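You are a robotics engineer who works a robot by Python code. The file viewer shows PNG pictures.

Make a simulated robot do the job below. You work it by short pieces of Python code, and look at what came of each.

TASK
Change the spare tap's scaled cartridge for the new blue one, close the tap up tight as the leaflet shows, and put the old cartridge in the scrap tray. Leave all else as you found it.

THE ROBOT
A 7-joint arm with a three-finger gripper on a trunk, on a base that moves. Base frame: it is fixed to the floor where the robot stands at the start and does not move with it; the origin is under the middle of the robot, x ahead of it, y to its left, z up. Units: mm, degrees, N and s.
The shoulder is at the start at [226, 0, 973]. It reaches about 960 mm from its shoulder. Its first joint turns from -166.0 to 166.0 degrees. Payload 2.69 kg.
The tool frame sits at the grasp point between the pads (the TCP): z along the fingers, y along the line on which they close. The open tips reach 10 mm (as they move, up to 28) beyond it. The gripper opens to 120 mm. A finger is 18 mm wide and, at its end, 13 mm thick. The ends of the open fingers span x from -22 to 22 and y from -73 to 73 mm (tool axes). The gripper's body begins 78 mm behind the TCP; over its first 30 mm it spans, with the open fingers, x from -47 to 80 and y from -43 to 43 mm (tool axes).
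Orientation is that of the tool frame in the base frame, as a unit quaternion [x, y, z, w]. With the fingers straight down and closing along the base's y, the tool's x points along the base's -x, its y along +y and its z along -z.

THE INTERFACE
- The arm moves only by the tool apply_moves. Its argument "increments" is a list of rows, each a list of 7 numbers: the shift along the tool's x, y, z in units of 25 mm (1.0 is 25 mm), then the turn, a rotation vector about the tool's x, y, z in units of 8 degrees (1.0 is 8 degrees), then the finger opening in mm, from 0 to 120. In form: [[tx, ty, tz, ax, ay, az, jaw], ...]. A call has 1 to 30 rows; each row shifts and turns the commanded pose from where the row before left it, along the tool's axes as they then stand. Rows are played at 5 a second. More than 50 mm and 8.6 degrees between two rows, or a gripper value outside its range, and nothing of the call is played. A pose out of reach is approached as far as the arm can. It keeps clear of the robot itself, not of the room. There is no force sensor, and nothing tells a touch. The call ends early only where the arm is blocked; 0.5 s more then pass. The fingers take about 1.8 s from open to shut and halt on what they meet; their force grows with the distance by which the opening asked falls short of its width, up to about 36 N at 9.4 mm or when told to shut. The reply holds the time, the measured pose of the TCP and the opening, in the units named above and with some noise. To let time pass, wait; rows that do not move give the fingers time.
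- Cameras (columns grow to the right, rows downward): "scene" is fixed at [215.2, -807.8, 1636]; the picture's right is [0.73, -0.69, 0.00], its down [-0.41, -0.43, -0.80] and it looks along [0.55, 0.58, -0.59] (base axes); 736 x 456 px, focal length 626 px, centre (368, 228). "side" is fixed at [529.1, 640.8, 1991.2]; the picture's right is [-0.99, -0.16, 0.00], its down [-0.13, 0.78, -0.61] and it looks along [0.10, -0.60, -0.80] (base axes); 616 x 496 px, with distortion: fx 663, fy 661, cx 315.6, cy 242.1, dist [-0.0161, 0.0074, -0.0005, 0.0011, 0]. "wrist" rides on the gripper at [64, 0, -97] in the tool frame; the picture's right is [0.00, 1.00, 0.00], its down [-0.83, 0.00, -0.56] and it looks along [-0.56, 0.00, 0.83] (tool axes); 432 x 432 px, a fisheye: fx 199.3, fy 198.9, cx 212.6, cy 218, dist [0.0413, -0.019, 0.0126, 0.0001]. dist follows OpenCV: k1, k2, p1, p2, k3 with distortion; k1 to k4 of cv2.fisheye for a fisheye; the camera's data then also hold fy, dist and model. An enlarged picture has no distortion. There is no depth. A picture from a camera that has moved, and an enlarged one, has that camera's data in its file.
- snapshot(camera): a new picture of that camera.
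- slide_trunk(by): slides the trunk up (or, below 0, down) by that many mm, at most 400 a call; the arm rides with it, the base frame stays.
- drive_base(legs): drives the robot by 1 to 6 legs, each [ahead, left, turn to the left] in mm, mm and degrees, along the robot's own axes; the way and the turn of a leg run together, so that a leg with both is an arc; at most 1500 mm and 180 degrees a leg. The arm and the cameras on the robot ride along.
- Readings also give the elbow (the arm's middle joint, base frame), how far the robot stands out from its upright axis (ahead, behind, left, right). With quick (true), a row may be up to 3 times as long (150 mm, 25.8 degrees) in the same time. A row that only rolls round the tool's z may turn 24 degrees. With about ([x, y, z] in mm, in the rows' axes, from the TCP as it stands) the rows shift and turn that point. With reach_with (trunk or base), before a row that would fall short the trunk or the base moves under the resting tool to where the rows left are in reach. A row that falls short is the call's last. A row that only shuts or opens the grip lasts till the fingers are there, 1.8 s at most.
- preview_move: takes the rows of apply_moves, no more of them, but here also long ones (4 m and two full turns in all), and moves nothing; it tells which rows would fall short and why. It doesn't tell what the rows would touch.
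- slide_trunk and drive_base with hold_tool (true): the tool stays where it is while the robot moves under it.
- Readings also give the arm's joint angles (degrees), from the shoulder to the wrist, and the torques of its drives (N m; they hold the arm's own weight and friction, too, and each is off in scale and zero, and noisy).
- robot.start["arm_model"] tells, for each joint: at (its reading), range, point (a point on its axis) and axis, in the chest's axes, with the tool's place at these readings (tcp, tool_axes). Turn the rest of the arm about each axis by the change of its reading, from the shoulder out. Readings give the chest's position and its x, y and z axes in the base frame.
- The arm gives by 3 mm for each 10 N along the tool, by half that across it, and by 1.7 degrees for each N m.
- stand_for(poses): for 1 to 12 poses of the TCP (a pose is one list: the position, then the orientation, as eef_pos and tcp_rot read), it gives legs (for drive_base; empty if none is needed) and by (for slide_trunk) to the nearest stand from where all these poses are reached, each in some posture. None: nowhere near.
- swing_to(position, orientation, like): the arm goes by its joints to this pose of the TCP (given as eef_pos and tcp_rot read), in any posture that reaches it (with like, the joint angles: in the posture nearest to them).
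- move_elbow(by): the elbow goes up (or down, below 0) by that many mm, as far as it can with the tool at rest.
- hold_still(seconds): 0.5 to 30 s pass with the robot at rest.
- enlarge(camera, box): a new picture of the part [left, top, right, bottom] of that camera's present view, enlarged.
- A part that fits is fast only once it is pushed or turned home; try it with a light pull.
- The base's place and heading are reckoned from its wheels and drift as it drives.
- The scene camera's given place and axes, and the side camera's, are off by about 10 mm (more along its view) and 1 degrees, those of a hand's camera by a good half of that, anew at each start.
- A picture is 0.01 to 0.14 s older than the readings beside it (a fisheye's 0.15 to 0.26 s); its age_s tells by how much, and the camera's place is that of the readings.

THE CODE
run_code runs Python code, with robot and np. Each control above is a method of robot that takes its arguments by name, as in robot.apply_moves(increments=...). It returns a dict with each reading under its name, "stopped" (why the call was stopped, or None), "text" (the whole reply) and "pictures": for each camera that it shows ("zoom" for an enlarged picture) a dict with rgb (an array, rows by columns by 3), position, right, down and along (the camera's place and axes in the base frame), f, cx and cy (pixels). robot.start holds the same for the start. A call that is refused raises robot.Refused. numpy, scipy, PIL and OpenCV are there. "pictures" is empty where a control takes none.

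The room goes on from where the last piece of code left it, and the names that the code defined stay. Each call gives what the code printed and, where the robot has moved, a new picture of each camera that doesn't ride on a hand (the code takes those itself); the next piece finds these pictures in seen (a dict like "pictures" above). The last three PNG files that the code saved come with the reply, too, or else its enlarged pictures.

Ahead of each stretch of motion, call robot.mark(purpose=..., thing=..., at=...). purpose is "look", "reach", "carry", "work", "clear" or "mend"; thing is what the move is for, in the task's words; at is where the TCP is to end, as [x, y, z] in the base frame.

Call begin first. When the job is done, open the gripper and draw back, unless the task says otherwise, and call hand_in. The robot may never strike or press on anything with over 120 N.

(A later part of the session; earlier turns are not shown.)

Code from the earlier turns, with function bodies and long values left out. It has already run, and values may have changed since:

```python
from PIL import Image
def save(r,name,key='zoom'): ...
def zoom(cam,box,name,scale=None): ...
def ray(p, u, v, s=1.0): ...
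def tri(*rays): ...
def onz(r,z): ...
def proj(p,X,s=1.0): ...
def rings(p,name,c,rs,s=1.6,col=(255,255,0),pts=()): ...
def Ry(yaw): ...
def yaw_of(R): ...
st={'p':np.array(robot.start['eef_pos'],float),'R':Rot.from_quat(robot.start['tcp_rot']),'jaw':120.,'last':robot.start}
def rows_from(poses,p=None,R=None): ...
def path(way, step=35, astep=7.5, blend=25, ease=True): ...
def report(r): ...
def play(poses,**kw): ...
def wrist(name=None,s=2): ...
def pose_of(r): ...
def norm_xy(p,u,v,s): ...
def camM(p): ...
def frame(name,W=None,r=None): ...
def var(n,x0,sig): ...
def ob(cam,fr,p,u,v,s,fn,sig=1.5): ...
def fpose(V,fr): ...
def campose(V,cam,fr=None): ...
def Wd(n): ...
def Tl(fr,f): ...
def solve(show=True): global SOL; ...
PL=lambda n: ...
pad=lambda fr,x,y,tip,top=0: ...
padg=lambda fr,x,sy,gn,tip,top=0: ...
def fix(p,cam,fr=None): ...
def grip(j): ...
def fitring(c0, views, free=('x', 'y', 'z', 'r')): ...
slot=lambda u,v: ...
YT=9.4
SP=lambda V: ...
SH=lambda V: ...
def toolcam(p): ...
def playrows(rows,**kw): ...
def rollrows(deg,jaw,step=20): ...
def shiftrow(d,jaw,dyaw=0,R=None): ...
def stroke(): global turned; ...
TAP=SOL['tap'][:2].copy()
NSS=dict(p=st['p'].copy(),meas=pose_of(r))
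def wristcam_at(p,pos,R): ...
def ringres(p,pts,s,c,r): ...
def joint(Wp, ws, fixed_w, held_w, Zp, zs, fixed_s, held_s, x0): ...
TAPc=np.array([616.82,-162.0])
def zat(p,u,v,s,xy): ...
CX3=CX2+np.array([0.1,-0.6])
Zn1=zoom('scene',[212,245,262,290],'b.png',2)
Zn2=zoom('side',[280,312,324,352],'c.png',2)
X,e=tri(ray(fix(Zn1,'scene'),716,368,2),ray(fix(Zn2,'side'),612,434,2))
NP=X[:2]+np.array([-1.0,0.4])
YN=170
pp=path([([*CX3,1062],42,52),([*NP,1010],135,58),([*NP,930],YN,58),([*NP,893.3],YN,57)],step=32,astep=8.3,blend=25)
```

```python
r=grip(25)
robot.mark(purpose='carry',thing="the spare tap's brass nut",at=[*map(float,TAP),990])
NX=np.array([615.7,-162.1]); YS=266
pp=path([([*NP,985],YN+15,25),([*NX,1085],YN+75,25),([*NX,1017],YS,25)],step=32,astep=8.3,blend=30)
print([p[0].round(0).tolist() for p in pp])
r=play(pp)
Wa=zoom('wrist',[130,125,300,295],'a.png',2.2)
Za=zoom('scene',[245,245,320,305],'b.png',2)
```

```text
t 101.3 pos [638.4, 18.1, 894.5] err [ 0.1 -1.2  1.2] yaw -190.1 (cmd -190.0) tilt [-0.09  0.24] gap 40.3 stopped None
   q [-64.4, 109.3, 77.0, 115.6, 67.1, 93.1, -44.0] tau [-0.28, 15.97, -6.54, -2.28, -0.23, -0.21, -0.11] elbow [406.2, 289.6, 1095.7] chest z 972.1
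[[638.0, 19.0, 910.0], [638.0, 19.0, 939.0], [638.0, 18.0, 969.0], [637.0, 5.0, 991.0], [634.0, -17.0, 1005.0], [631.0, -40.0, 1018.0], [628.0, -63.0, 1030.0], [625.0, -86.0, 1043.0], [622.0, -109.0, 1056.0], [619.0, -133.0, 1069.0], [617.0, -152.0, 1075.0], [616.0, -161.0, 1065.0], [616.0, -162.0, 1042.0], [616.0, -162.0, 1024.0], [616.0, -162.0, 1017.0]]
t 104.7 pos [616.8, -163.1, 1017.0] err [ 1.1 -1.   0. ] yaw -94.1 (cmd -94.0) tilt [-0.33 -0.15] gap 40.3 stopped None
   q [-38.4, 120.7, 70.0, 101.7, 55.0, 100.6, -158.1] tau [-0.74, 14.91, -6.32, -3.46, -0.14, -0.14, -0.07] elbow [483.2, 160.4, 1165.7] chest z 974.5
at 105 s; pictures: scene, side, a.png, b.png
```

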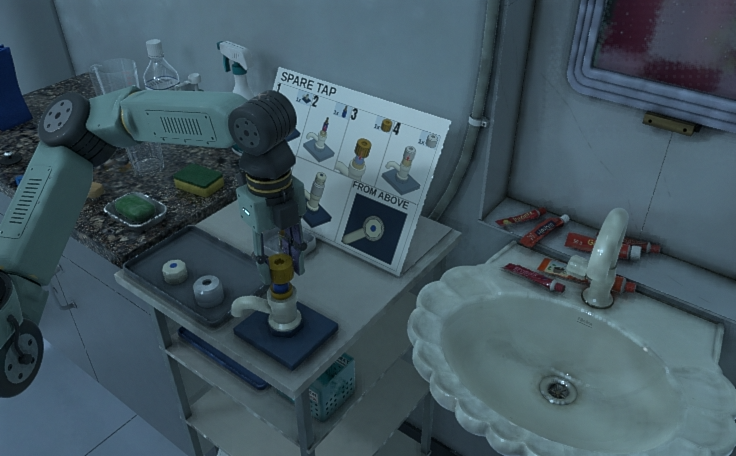

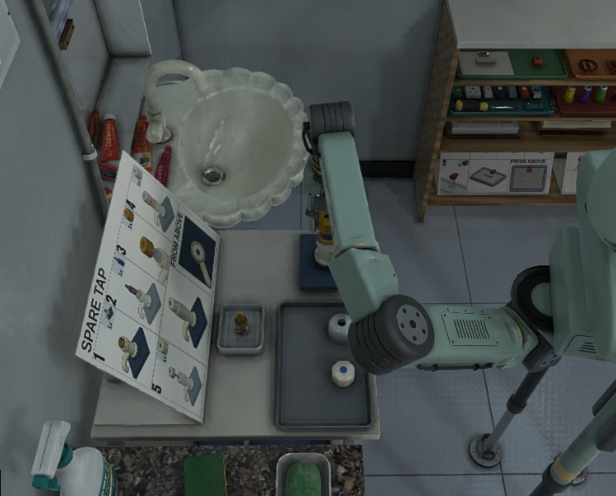

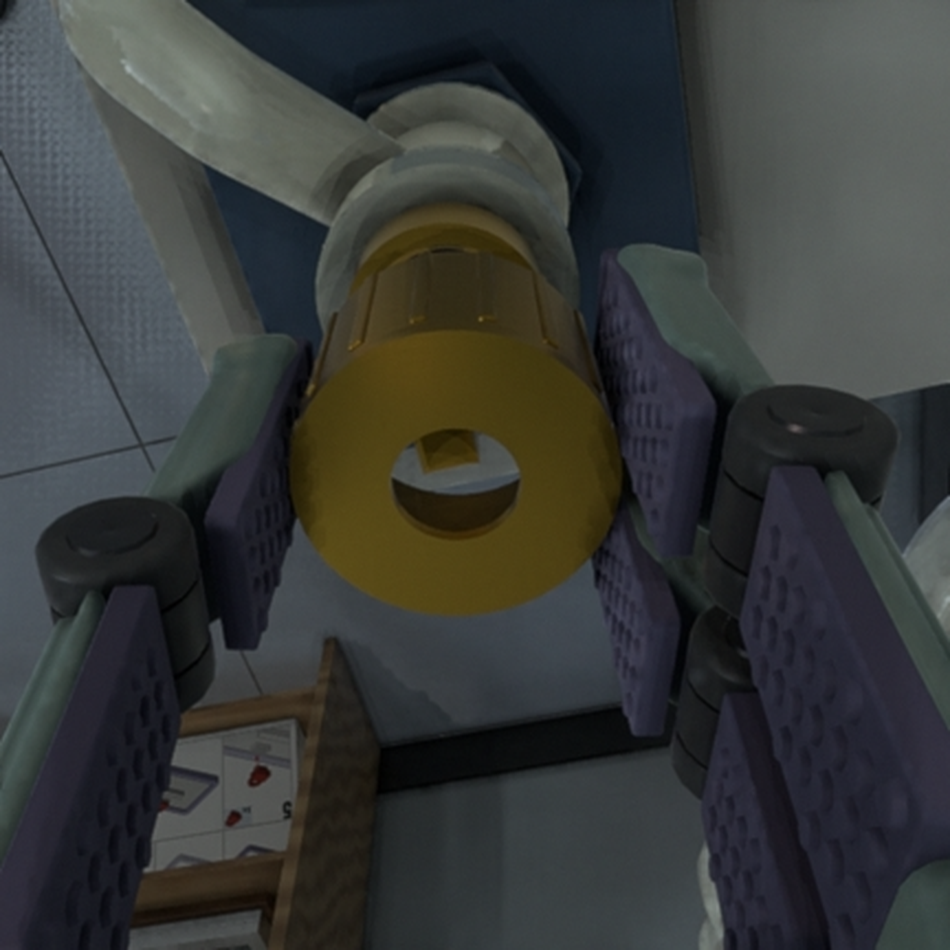

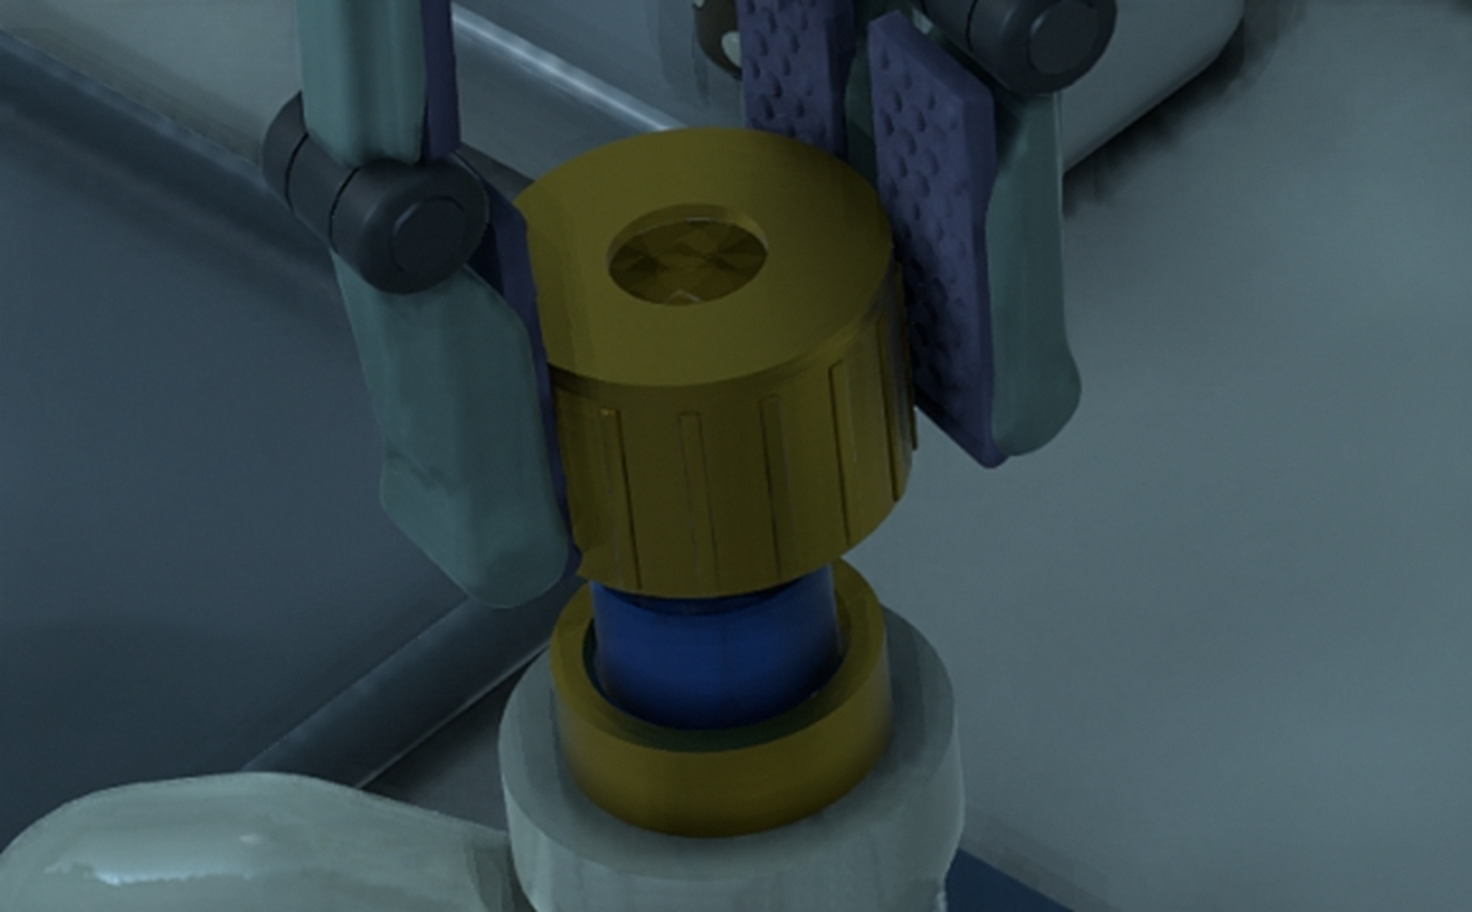

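```python
x=joint(Wa,2.2,[([(352,280),(385,240),(447,223),(510,240)],961.8,17.3),([(316,290),(350,207),(447,165),(545,207),(579,290)],950.3,24.0)],
  [([(290,472),(338,370),(456,330),(575,372),(621,478),(570,580),(456,616),(338,575)],0,20.67),([(390,482),(456,428),(521,482),(456,540)],0,8.1)],
  Za,2,[],[([(608,265),(688,306),(768,247),(700,204)],0,8.1),([(560,371),(670,386),(820,345),(893,245),(720,127)],0,20.67)],[*TAPc,1013])
```

```text
tcp [ 618.01 -161.2  1018.57] held [ 618.34 -162.78 1013.62] offset [ 1.52 -0.78] res [ 0.24  0.19  0.32  0.03  0.57 -0.59 -0.58 -0.4  -0.33 -0.4   0.09  0.32
  0.08  0.18 -0.07  0.36 -0.03  0.19  0.22  0.14  0.02 -0.01 -0.12  0.06
  0.13  0.12  0.33 -0.1   0.15  0.24  0.16]
at 105 s; pictures: none, as the robot has not moved
```

```python
NX2=NX+np.array([-1.1,0.8])
r=play([(np.array([*NX2,z]),Ry(YS),25) for z in (1014,1008,1002,997,993,990,988)])
Wa=zoom('wrist',[130,125,300,295],'a.png',2.2)
Za=zoom('scene',[245,255,320,315],'b.png',2)
```

```text
t 106.3 pos [615.3, -161.7, 989.8] err [ 0.7 -0.4  1.8] yaw -94.3 (cmd -94.0) tilt [-0.08 -0.08] gap 40.3 stopped None
   q [-39.1, 119.1, 71.7, 105.3, 56.6, 97.7, -159.1] tau [-0.68, 14.29, -5.82, -3.19, -0.22, 0.08, -0.09] elbow [485.9, 173.0, 1155.9] chest z 974.5
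at 106 s; pictures: scene, side, a.png, b.png
```

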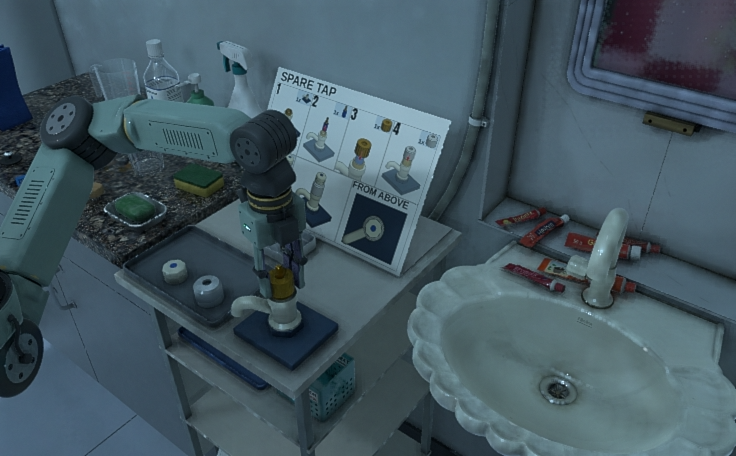

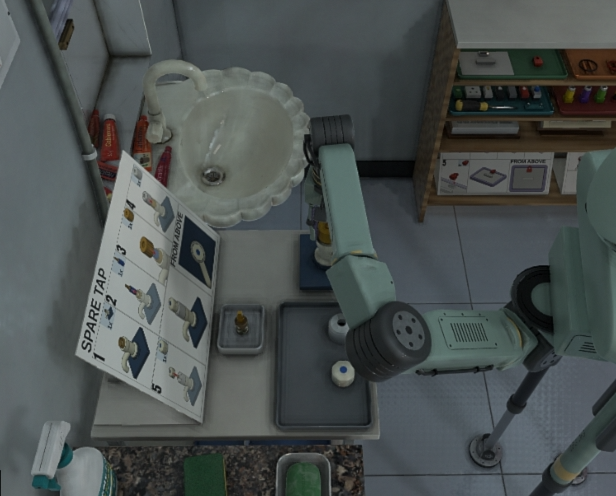

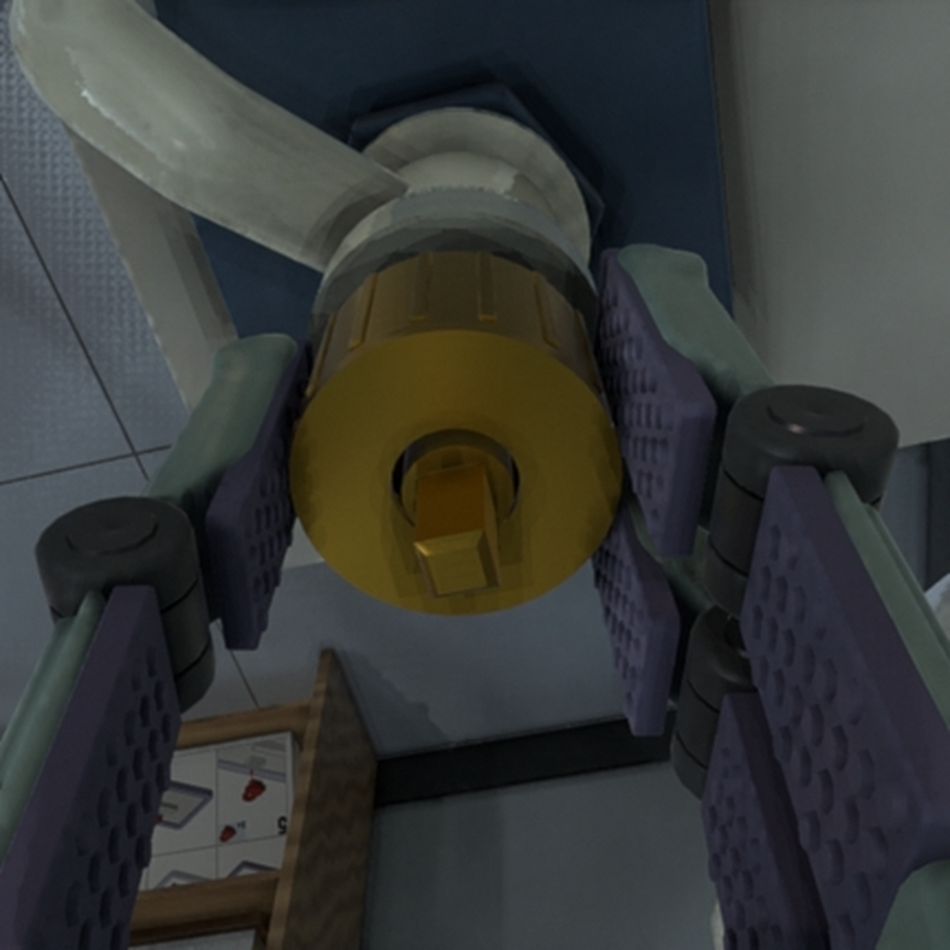

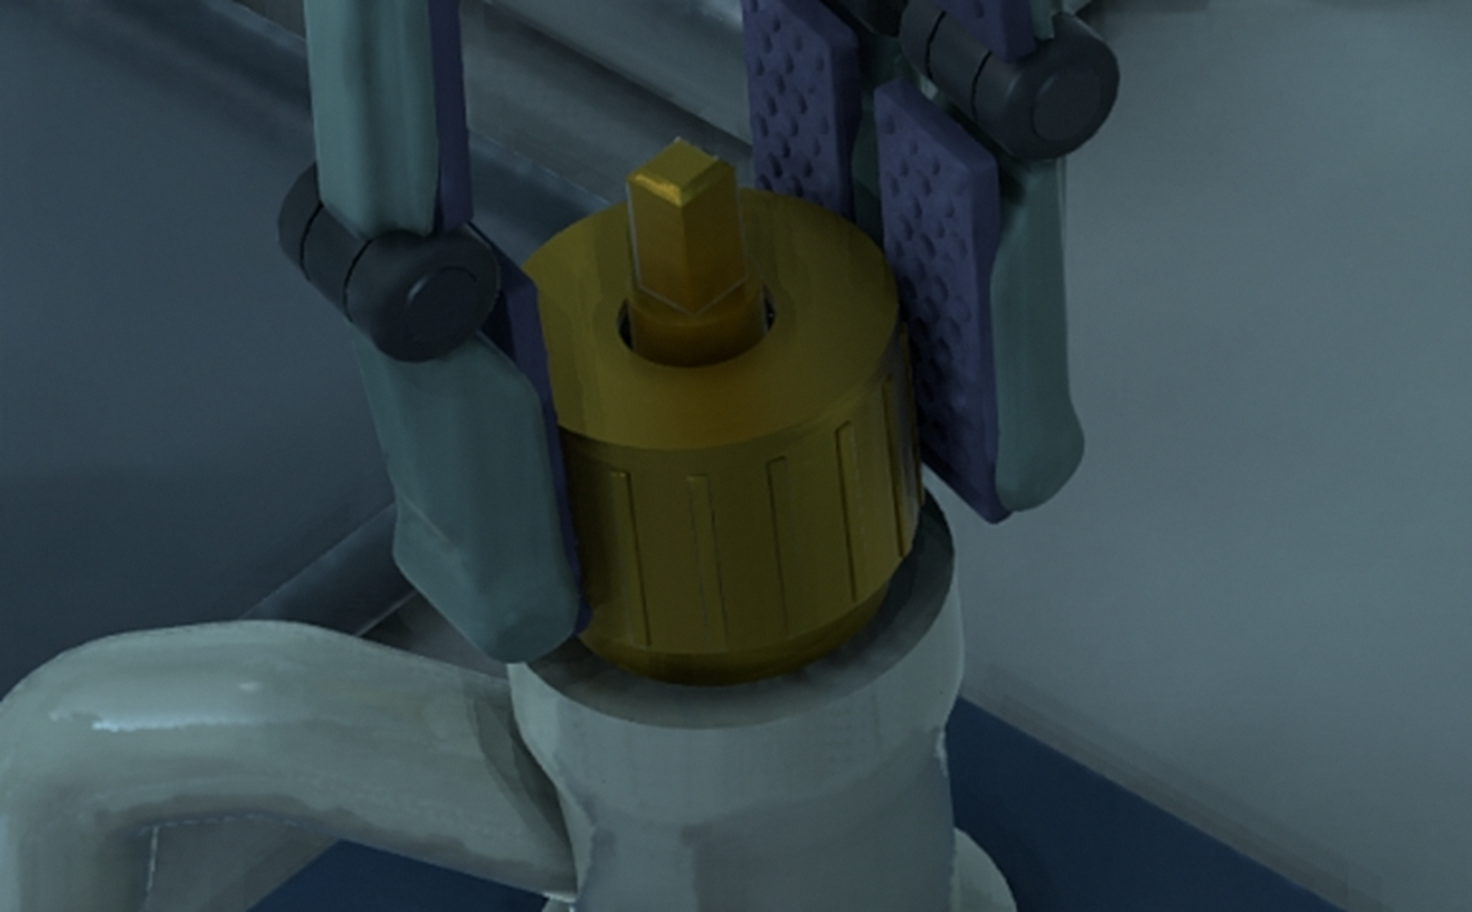

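```python
robot.mark(purpose='work',thing="the spare tap's brass nut",at=[*map(float,TAP),984])
rows=[shiftrow([0,0,-1.5],25,-5)]+rollrows(-60,25,15)+[[0,0,0.4/25,0,0,1,25]]+rollrows(-120,25,20)+[[0,0,0.5/25,0,0,1,25]]+rollrows(-123,25,21)
r=playrows(rows); tight=324
Wa=zoom('wrist',[130,125,300,295],'a.png',2.2)
Za=zoom('scene',[245,255,320,315],'b.png',2)
```

```text
t 110.7 pos [616.4, -163.1, 989.0] err [ 1.8 -1.8  3.4] yaw -57.9 (cmd -58.0) tilt [-0.01 -0.26] gap 40.3 stopped None
   q [-33.7, 106.4, 63.7, 105.7, 65.7, 109.2, 157.8] tau [-0.96, 15.59, -5.24, -1.94, 0.33, 0.14, -0.03] elbow [528.9, 163.8, 1092.1] chest z 973.7
at 111 s; pictures: scene, side, a.png, b.png
```

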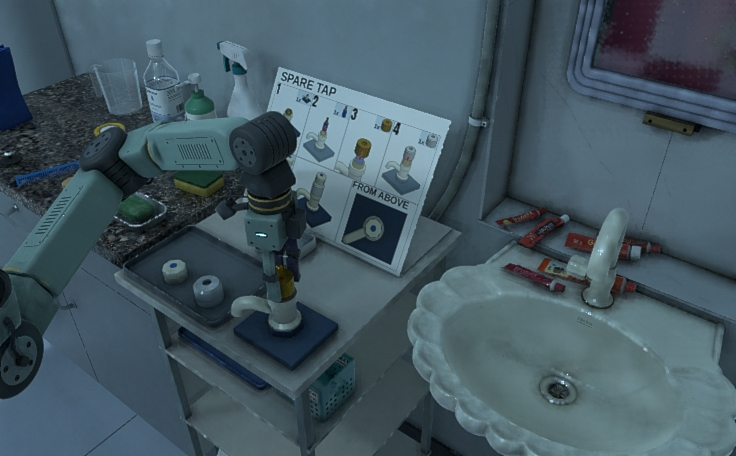

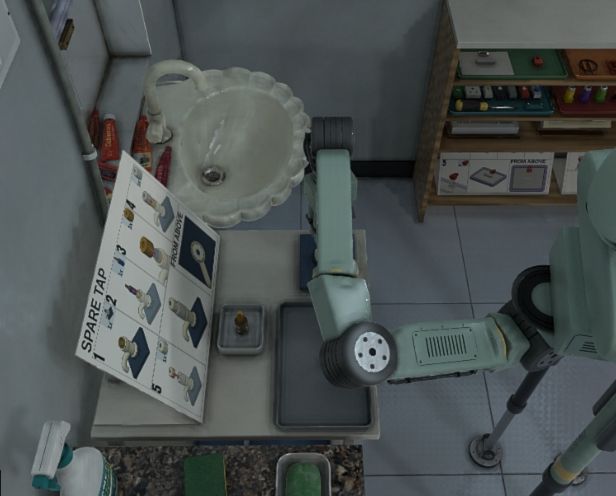

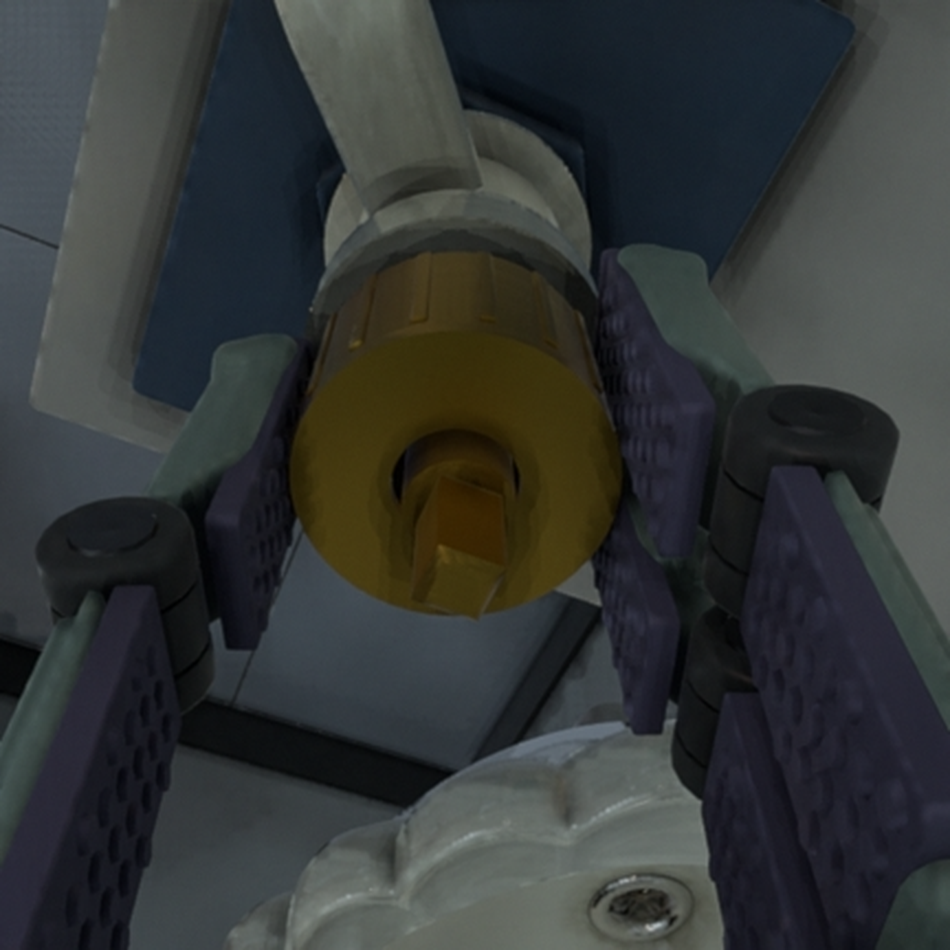

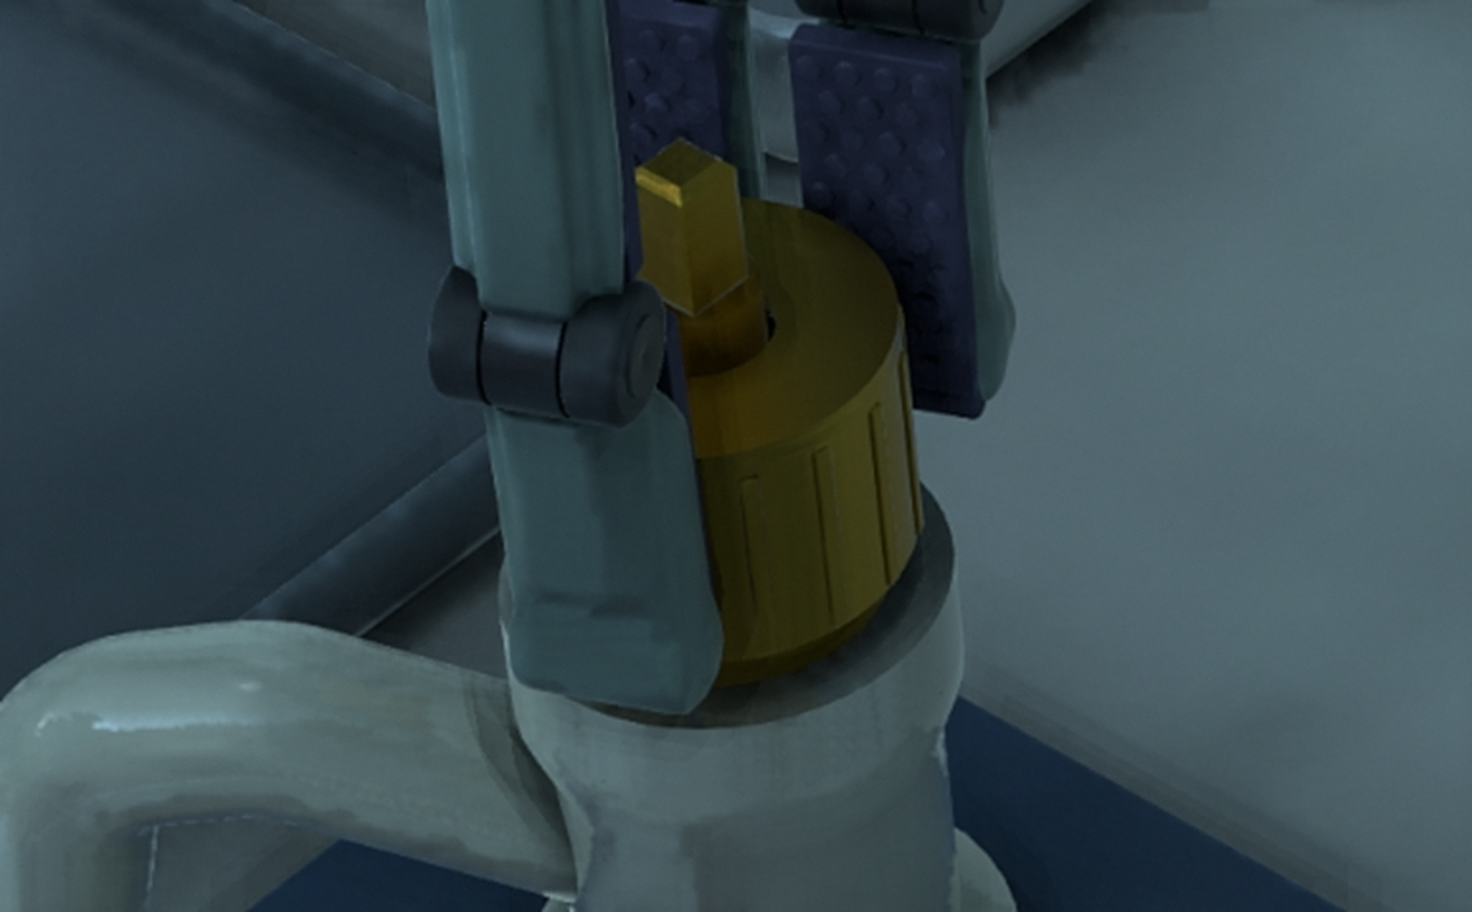

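```python
def back(dz,dxy=(0,0)):
    return [[0,0,0,0,0,0,53],shiftrow([*dxy,dz],53,8)]+rollrows(316,53,23.5)+[[0,0,0,0,0,0,25]]
ims=[]
for k in range(3):
    r=playrows(back(1.3 if k==0 else 0.3,(0.4,-0.4) if k==0 else (0,0)))
    Zk=robot.enlarge(camera='scene',box=[245,255,320,315])['pictures']['zoom']; ims.append(Zk['rgb'][40:400,230:510])
    if r['stopped']: break
    r=playrows([[0,0,0.6/25,0,0,1,25]]+rollrows(-154,25,22.5)+[[0,0,0.7/25,0,0,1,25]]+rollrows(-154,25,22.5)); tight+=324
    if r['stopped'] or abs(r['joint torques'][6])>0.4: break
Za=zoom('scene',[245,255,320,315],'b.png',2)
Wa=zoom('wrist',[130,125,300,295],'a.png',2.2)
Image.fromarray(np.hstack(ims)).resize((560*len(ims),720),Image.LANCZOS).save('c.png'); print(tight,st['p'])
```

```text
t 115.4 pos [615.8, -162.2, 987.8] err [ 0.8 -0.5  0.9] yaw -93.8 (cmd -94.0) tilt [0.17 0.16] gap 40.3 stopped None
   q [-39.2, 119.5, 72.1, 105.6, 56.8, 97.3, -159.6] tau [-0.3, 14.71, -6.17, -3.51, -0.02, -0.15, -0.09] elbow [487.6, 168.0, 1159.7] chest z 971.0
t 119.1 pos [615.6, -161.7, 986.4] err [0.6 0.  0.8] yaw -58.1 (cmd -58.0) tilt [-0.09  0.31] gap 40.3 stopped None
   q [-33.6, 106.9, 64.1, 105.6, 65.5, 109.2, 157.9] tau [-0.04, 16.37, -6.52, -2.06, -0.1, -0.2, -0.06] elbow [526.0, 160.2, 1093.0] chest z 970.8
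t 123.8 pos [616.0, -161.3, 986.6] err [1.  0.4 0.7] yaw -94.0 (cmd -94.0) tilt [-0.07  0.25] gap 40.3 stopped None
   q [-38.8, 118.4, 71.7, 105.7, 57.5, 98.1, -159.9] tau [-0.12, 15.11, -6.27, -3.22, -0.24, -0.17, -0.07] elbow [488.0, 169.5, 1154.7] chest z 971.9
t 127.5 pos [615.4, -163.2, 985.8] err [ 0.4 -1.5  1.2] yaw -57.9 (cmd -58.0) tilt [-0.04  0.16] gap 40.3 stopped None
   q [-33.1, 105.5, 63.4, 105.7, 66.4, 110.3, 157.3] tau [0.43, 16.97, -6.43, -2.05, -0.25, 0.01, -0.08] elbow [529.8, 163.0, 1085.9] chest z 971.8
t 132.2 pos [615.9, -161.5, 985.9] err [0.9 0.2 1. ] yaw -93.7 (cmd -94.0) tilt [-0.08  0.08] gap 40.7 stopped None
   q [-39.0, 118.8, 71.9, 105.8, 57.2, 97.6, -160.0] tau [0.21, 14.99, -5.84, -3.14, -0.56, 0.04, -0.07] elbow [487.3, 168.1, 1154.9] chest z 971.7
t 135.9 pos [616.5, -163.4, 985.1] err [ 1.5 -1.7  1.5] yaw -58.4 (cmd -58.0) tilt [-0.04  0.16] gap 40.7 stopped None
   q [-33.3, 105.8, 63.6, 105.8, 66.2, 109.8, 158.0] tau [-1.45, 16.55, -6.46, -2.49, 0.55, 0.31, -0.08] elbow [526.7, 162.0, 1085.9] chest z 971.7
1296 [ 615.  -161.7  983.6]
at 136 s; pictures: scene, side, b.png, a.png, c.png
```

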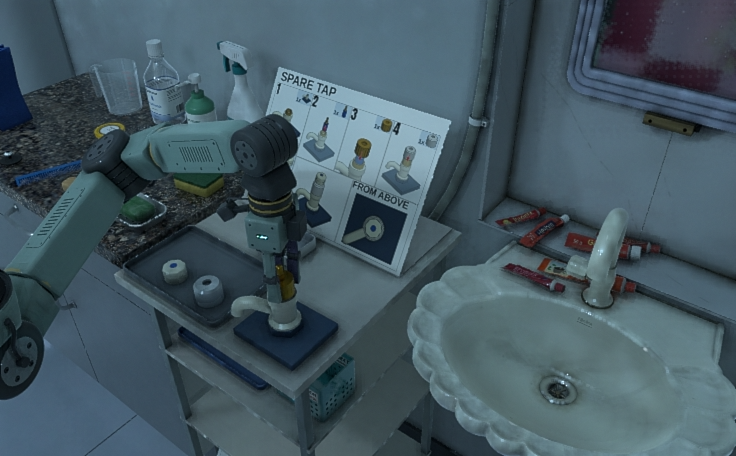

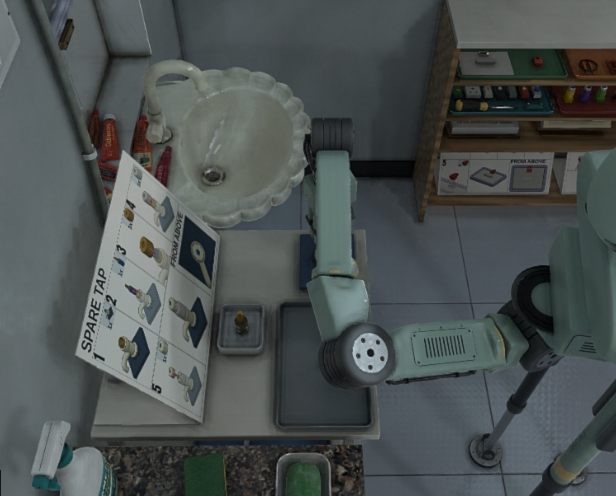

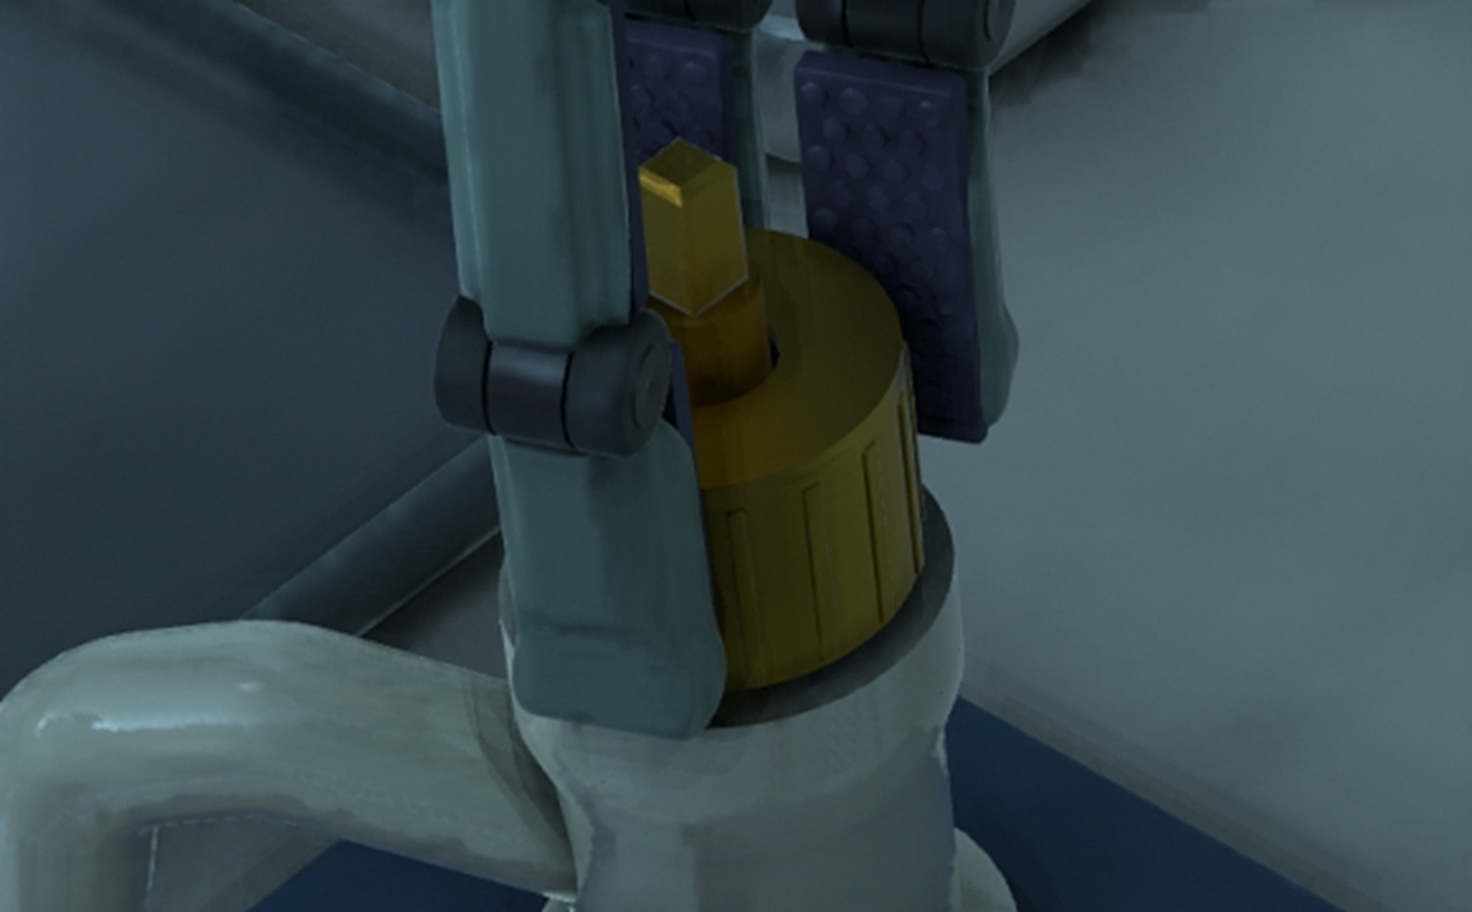

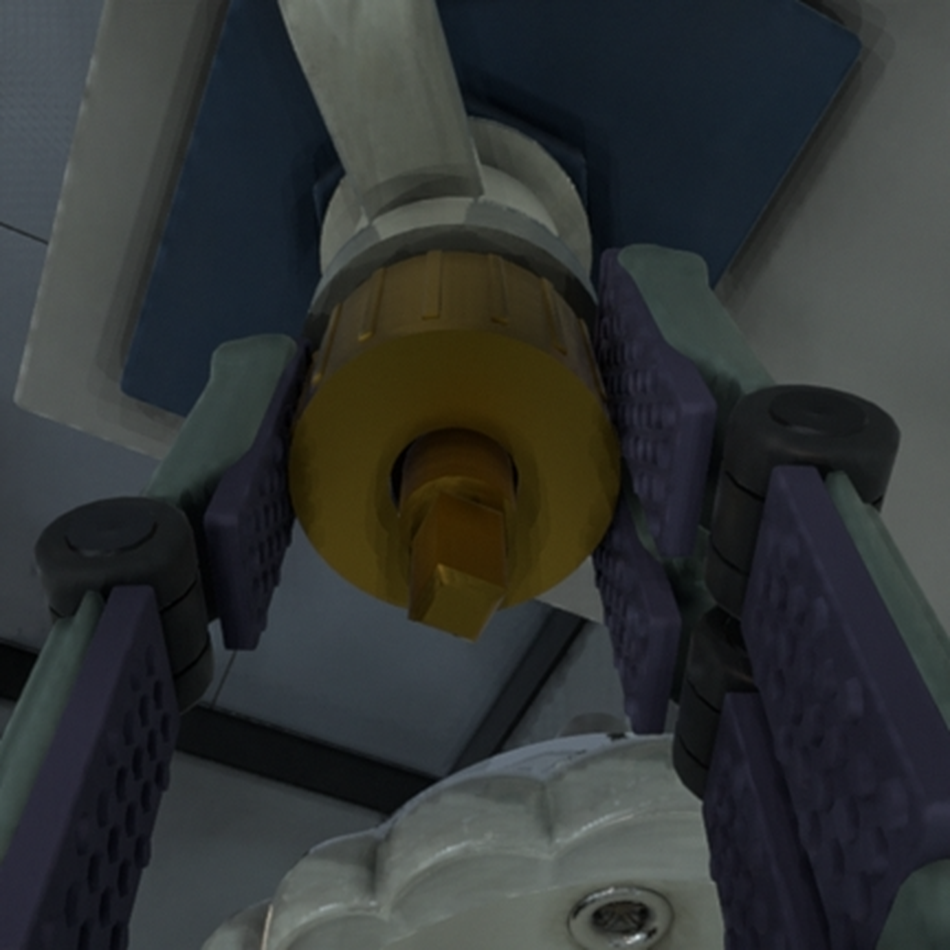

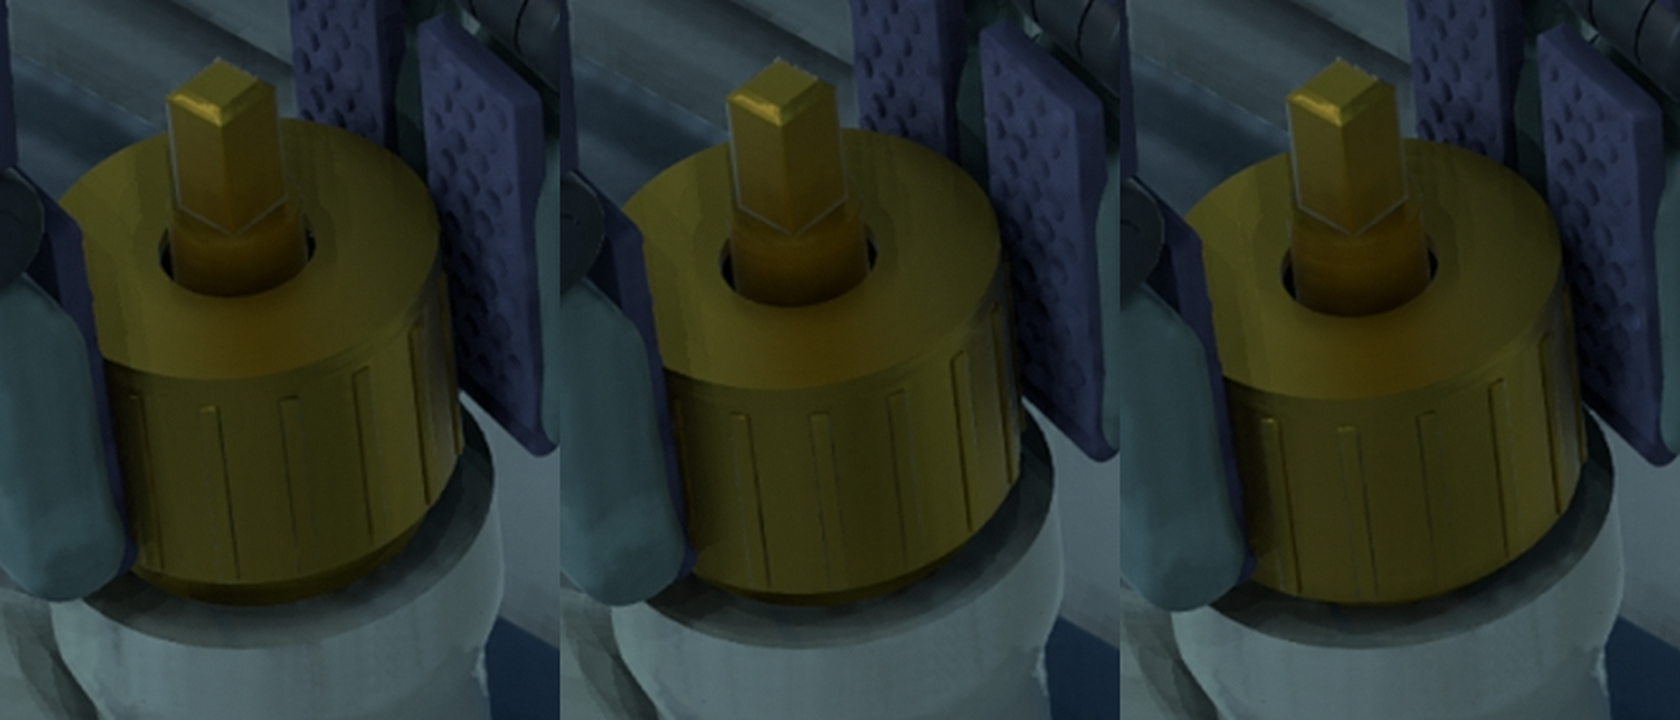

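```python
r=playrows([[0,0,0,0,0,0,53],shiftrow([0,0,-0.6],53,8)]+rollrows(250,53,23.5)+[[0,0,0,0,0,0,25]])
Wt0=zoom('wrist',[130,125,300,295],'a.png',2.2)
r=playrows([[0,0,0.5/25,0,0,1,25]]+rollrows(-112,25,19)); tight+=120
for k in range(9):
    if abs(r['joint torques'][6]+0.1)>0.25 or r['stopped']: break
    r=playrows([[0,0,0,0,0,1,25]]); tight+=8; print('tight',tight)
Wt1=zoom('wrist',[130,125,300,295],'b.png',2.2)
Za=zoom('scene',[245,255,320,315],'c.png',2)
```

```text
t 140.0 pos [616.9, -163.0, 984.6] err [ 1.9 -1.3  1.6] yaw -159.7 (cmd -160.0) tilt [-0.11 -0.02] gap 40.3 stopped None
   q [-37.7, 115.0, 69.9, 106.1, 59.9, 100.5, -96.0] tau [-0.19, 15.45, -6.24, -2.98, -0.09, -0.3, -0.08] elbow [498.3, 169.1, 1136.0] chest z 973.3
t 141.8 pos [615.8, -164.0, 983.4] err [ 0.8 -2.3  0.9] yaw 80.0 (cmd 80.0) tilt [-0.01 -0.16] gap 40.3 stopped None
   q [-35.0, 108.8, 65.8, 106.0, 64.2, 106.4, 21.1] tau [-1.12, 15.7, -6.35, -1.58, -0.52, 0.62, -0.04] elbow [520.6, 164.1, 1104.2] chest z 973.0
t 142.4 pos [615.8, -164.0, 983.4] err [ 0.8 -2.3  0.9] yaw 72.2 (cmd 72.0) tilt [-0.03 -0.16] gap 40.3 stopped None
   q [-34.4, 107.7, 65.1, 106.0, 65.0, 107.5, 28.5] tau [-0.81, 16.34, -6.47, -1.33, -0.71, 0.5, -0.03] elbow [522.2, 164.8, 1093.5] chest z 973.1
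tight 1424
t 142.9 pos [615.7, -164.1, 983.4] err [ 0.7 -2.4  0.9] yaw 64.3 (cmd 64.0) tilt [ 0.06 -0.1 ] gap 40.3 stopped None
   q [-35.3, 109.7, 66.3, 105.8, 63.5, 105.6, 37.4] tau [-0.97, 15.72, -6.33, -1.56, -0.63, 0.42, -0.03] elbow [517.0, 166.0, 1107.3] chest z 972.0
tight 1432
t 143.4 pos [615.7, -164.1, 983.4] err [ 0.7 -2.4  0.9] yaw 56.1 (cmd 56.0) tilt [-0.2  -0.11] gap 40.3 stopped None
   q [-34.7, 108.5, 65.5, 105.9, 64.4, 106.8, 45.0] tau [-0.44, 16.51, -6.22, -1.93, -0.93, 0.88, 0.0] elbow [520.2, 166.1, 1099.5] chest z 972.0
tight 1440
t 143.9 pos [615.7, -164.2, 983.3] err [ 0.7 -2.5  0.8] yaw 48.3 (cmd 48.0) tilt [-0.16 -0.2 ] gap 40.3 stopped None
   q [-34.9, 108.7, 65.9, 106.0, 64.2, 106.3, 52.9] tau [-0.76, 16.2, -6.08, -1.76, -1.04, 0.72, 0.05] elbow [518.3, 169.1, 1103.8] chest z 974.5
tight 1448
t 144.4 pos [615.6, -164.2, 983.3] err [ 0.6 -2.5  0.8] yaw 40.2 (cmd 40.0) tilt [-0.14 -0.29] gap 40.3 stopped None
   q [-34.4, 107.6, 65.1, 106.0, 65.0, 107.5, 60.3] tau [-0.49, 16.56, -6.45, -1.37, -0.76, 0.56, 0.05] elbow [525.4, 165.3, 1094.8] chest z 974.4
tight 1456
t 144.9 pos [615.5, -164.3, 983.3] err [ 0.5 -2.6  0.8] yaw 32.2 (cmd 32.0) tilt [-0.16 -0.28] gap 40.3 stopped None
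   q [-35.3, 109.6, 66.3, 105.9, 63.5, 105.6, 69.3] tau [-0.97, 15.89, -6.34, -1.53, -0.58, 0.38, 0.1] elbow [521.7, 167.2, 1105.2] chest z 971.7
tight 1464
t 145.4 pos [615.4, -164.3, 983.3] err [ 0.4 -2.6  0.8] yaw 24.5 (cmd 24.0) tilt [-0.2  -0.16] gap 40.3 stopped None
   q [-34.7, 108.4, 65.5, 105.9, 64.4, 106.8, 76.4] tau [-0.62, 16.13, -6.31, -1.71, -0.77, 0.82, 0.13] elbow [521.2, 166.0, 1099.2] chest z 971.8
tight 1472
t 145.9 pos [616.0, -163.8, 983.6] err [ 1.  -2.1  1.1] yaw 16.4 (cmd 16.0) tilt [-0.06 -0.36] gap 40.3 stopped None
   q [-35.0, 108.5, 65.9, 106.2, 64.3, 106.3, 84.6] tau [-2.16, 16.18, -6.16, -2.21, -0.22, 0.98, 0.14] elbow [520.5, 165.6, 1103.5] chest z 975.3
tight 1480
t 146.5 pos [615.6, -163.8, 983.6] err [ 0.6 -2.1  1.1] yaw 8.0 (cmd 8.0) tilt [-0.23 -0.02] gap 40.3 stopped None
   q [-34.3, 107.3, 65.1, 106.1, 65.1, 107.6, 92.2] tau [-1.02, 16.24, -6.45, -2.19, 0.65, 0.25, 0.14] elbow [525.7, 166.4, 1094.9] chest z 975.0
tight 1488
at 146 s; pictures: scene, side, a.png, b.png, c.png
```

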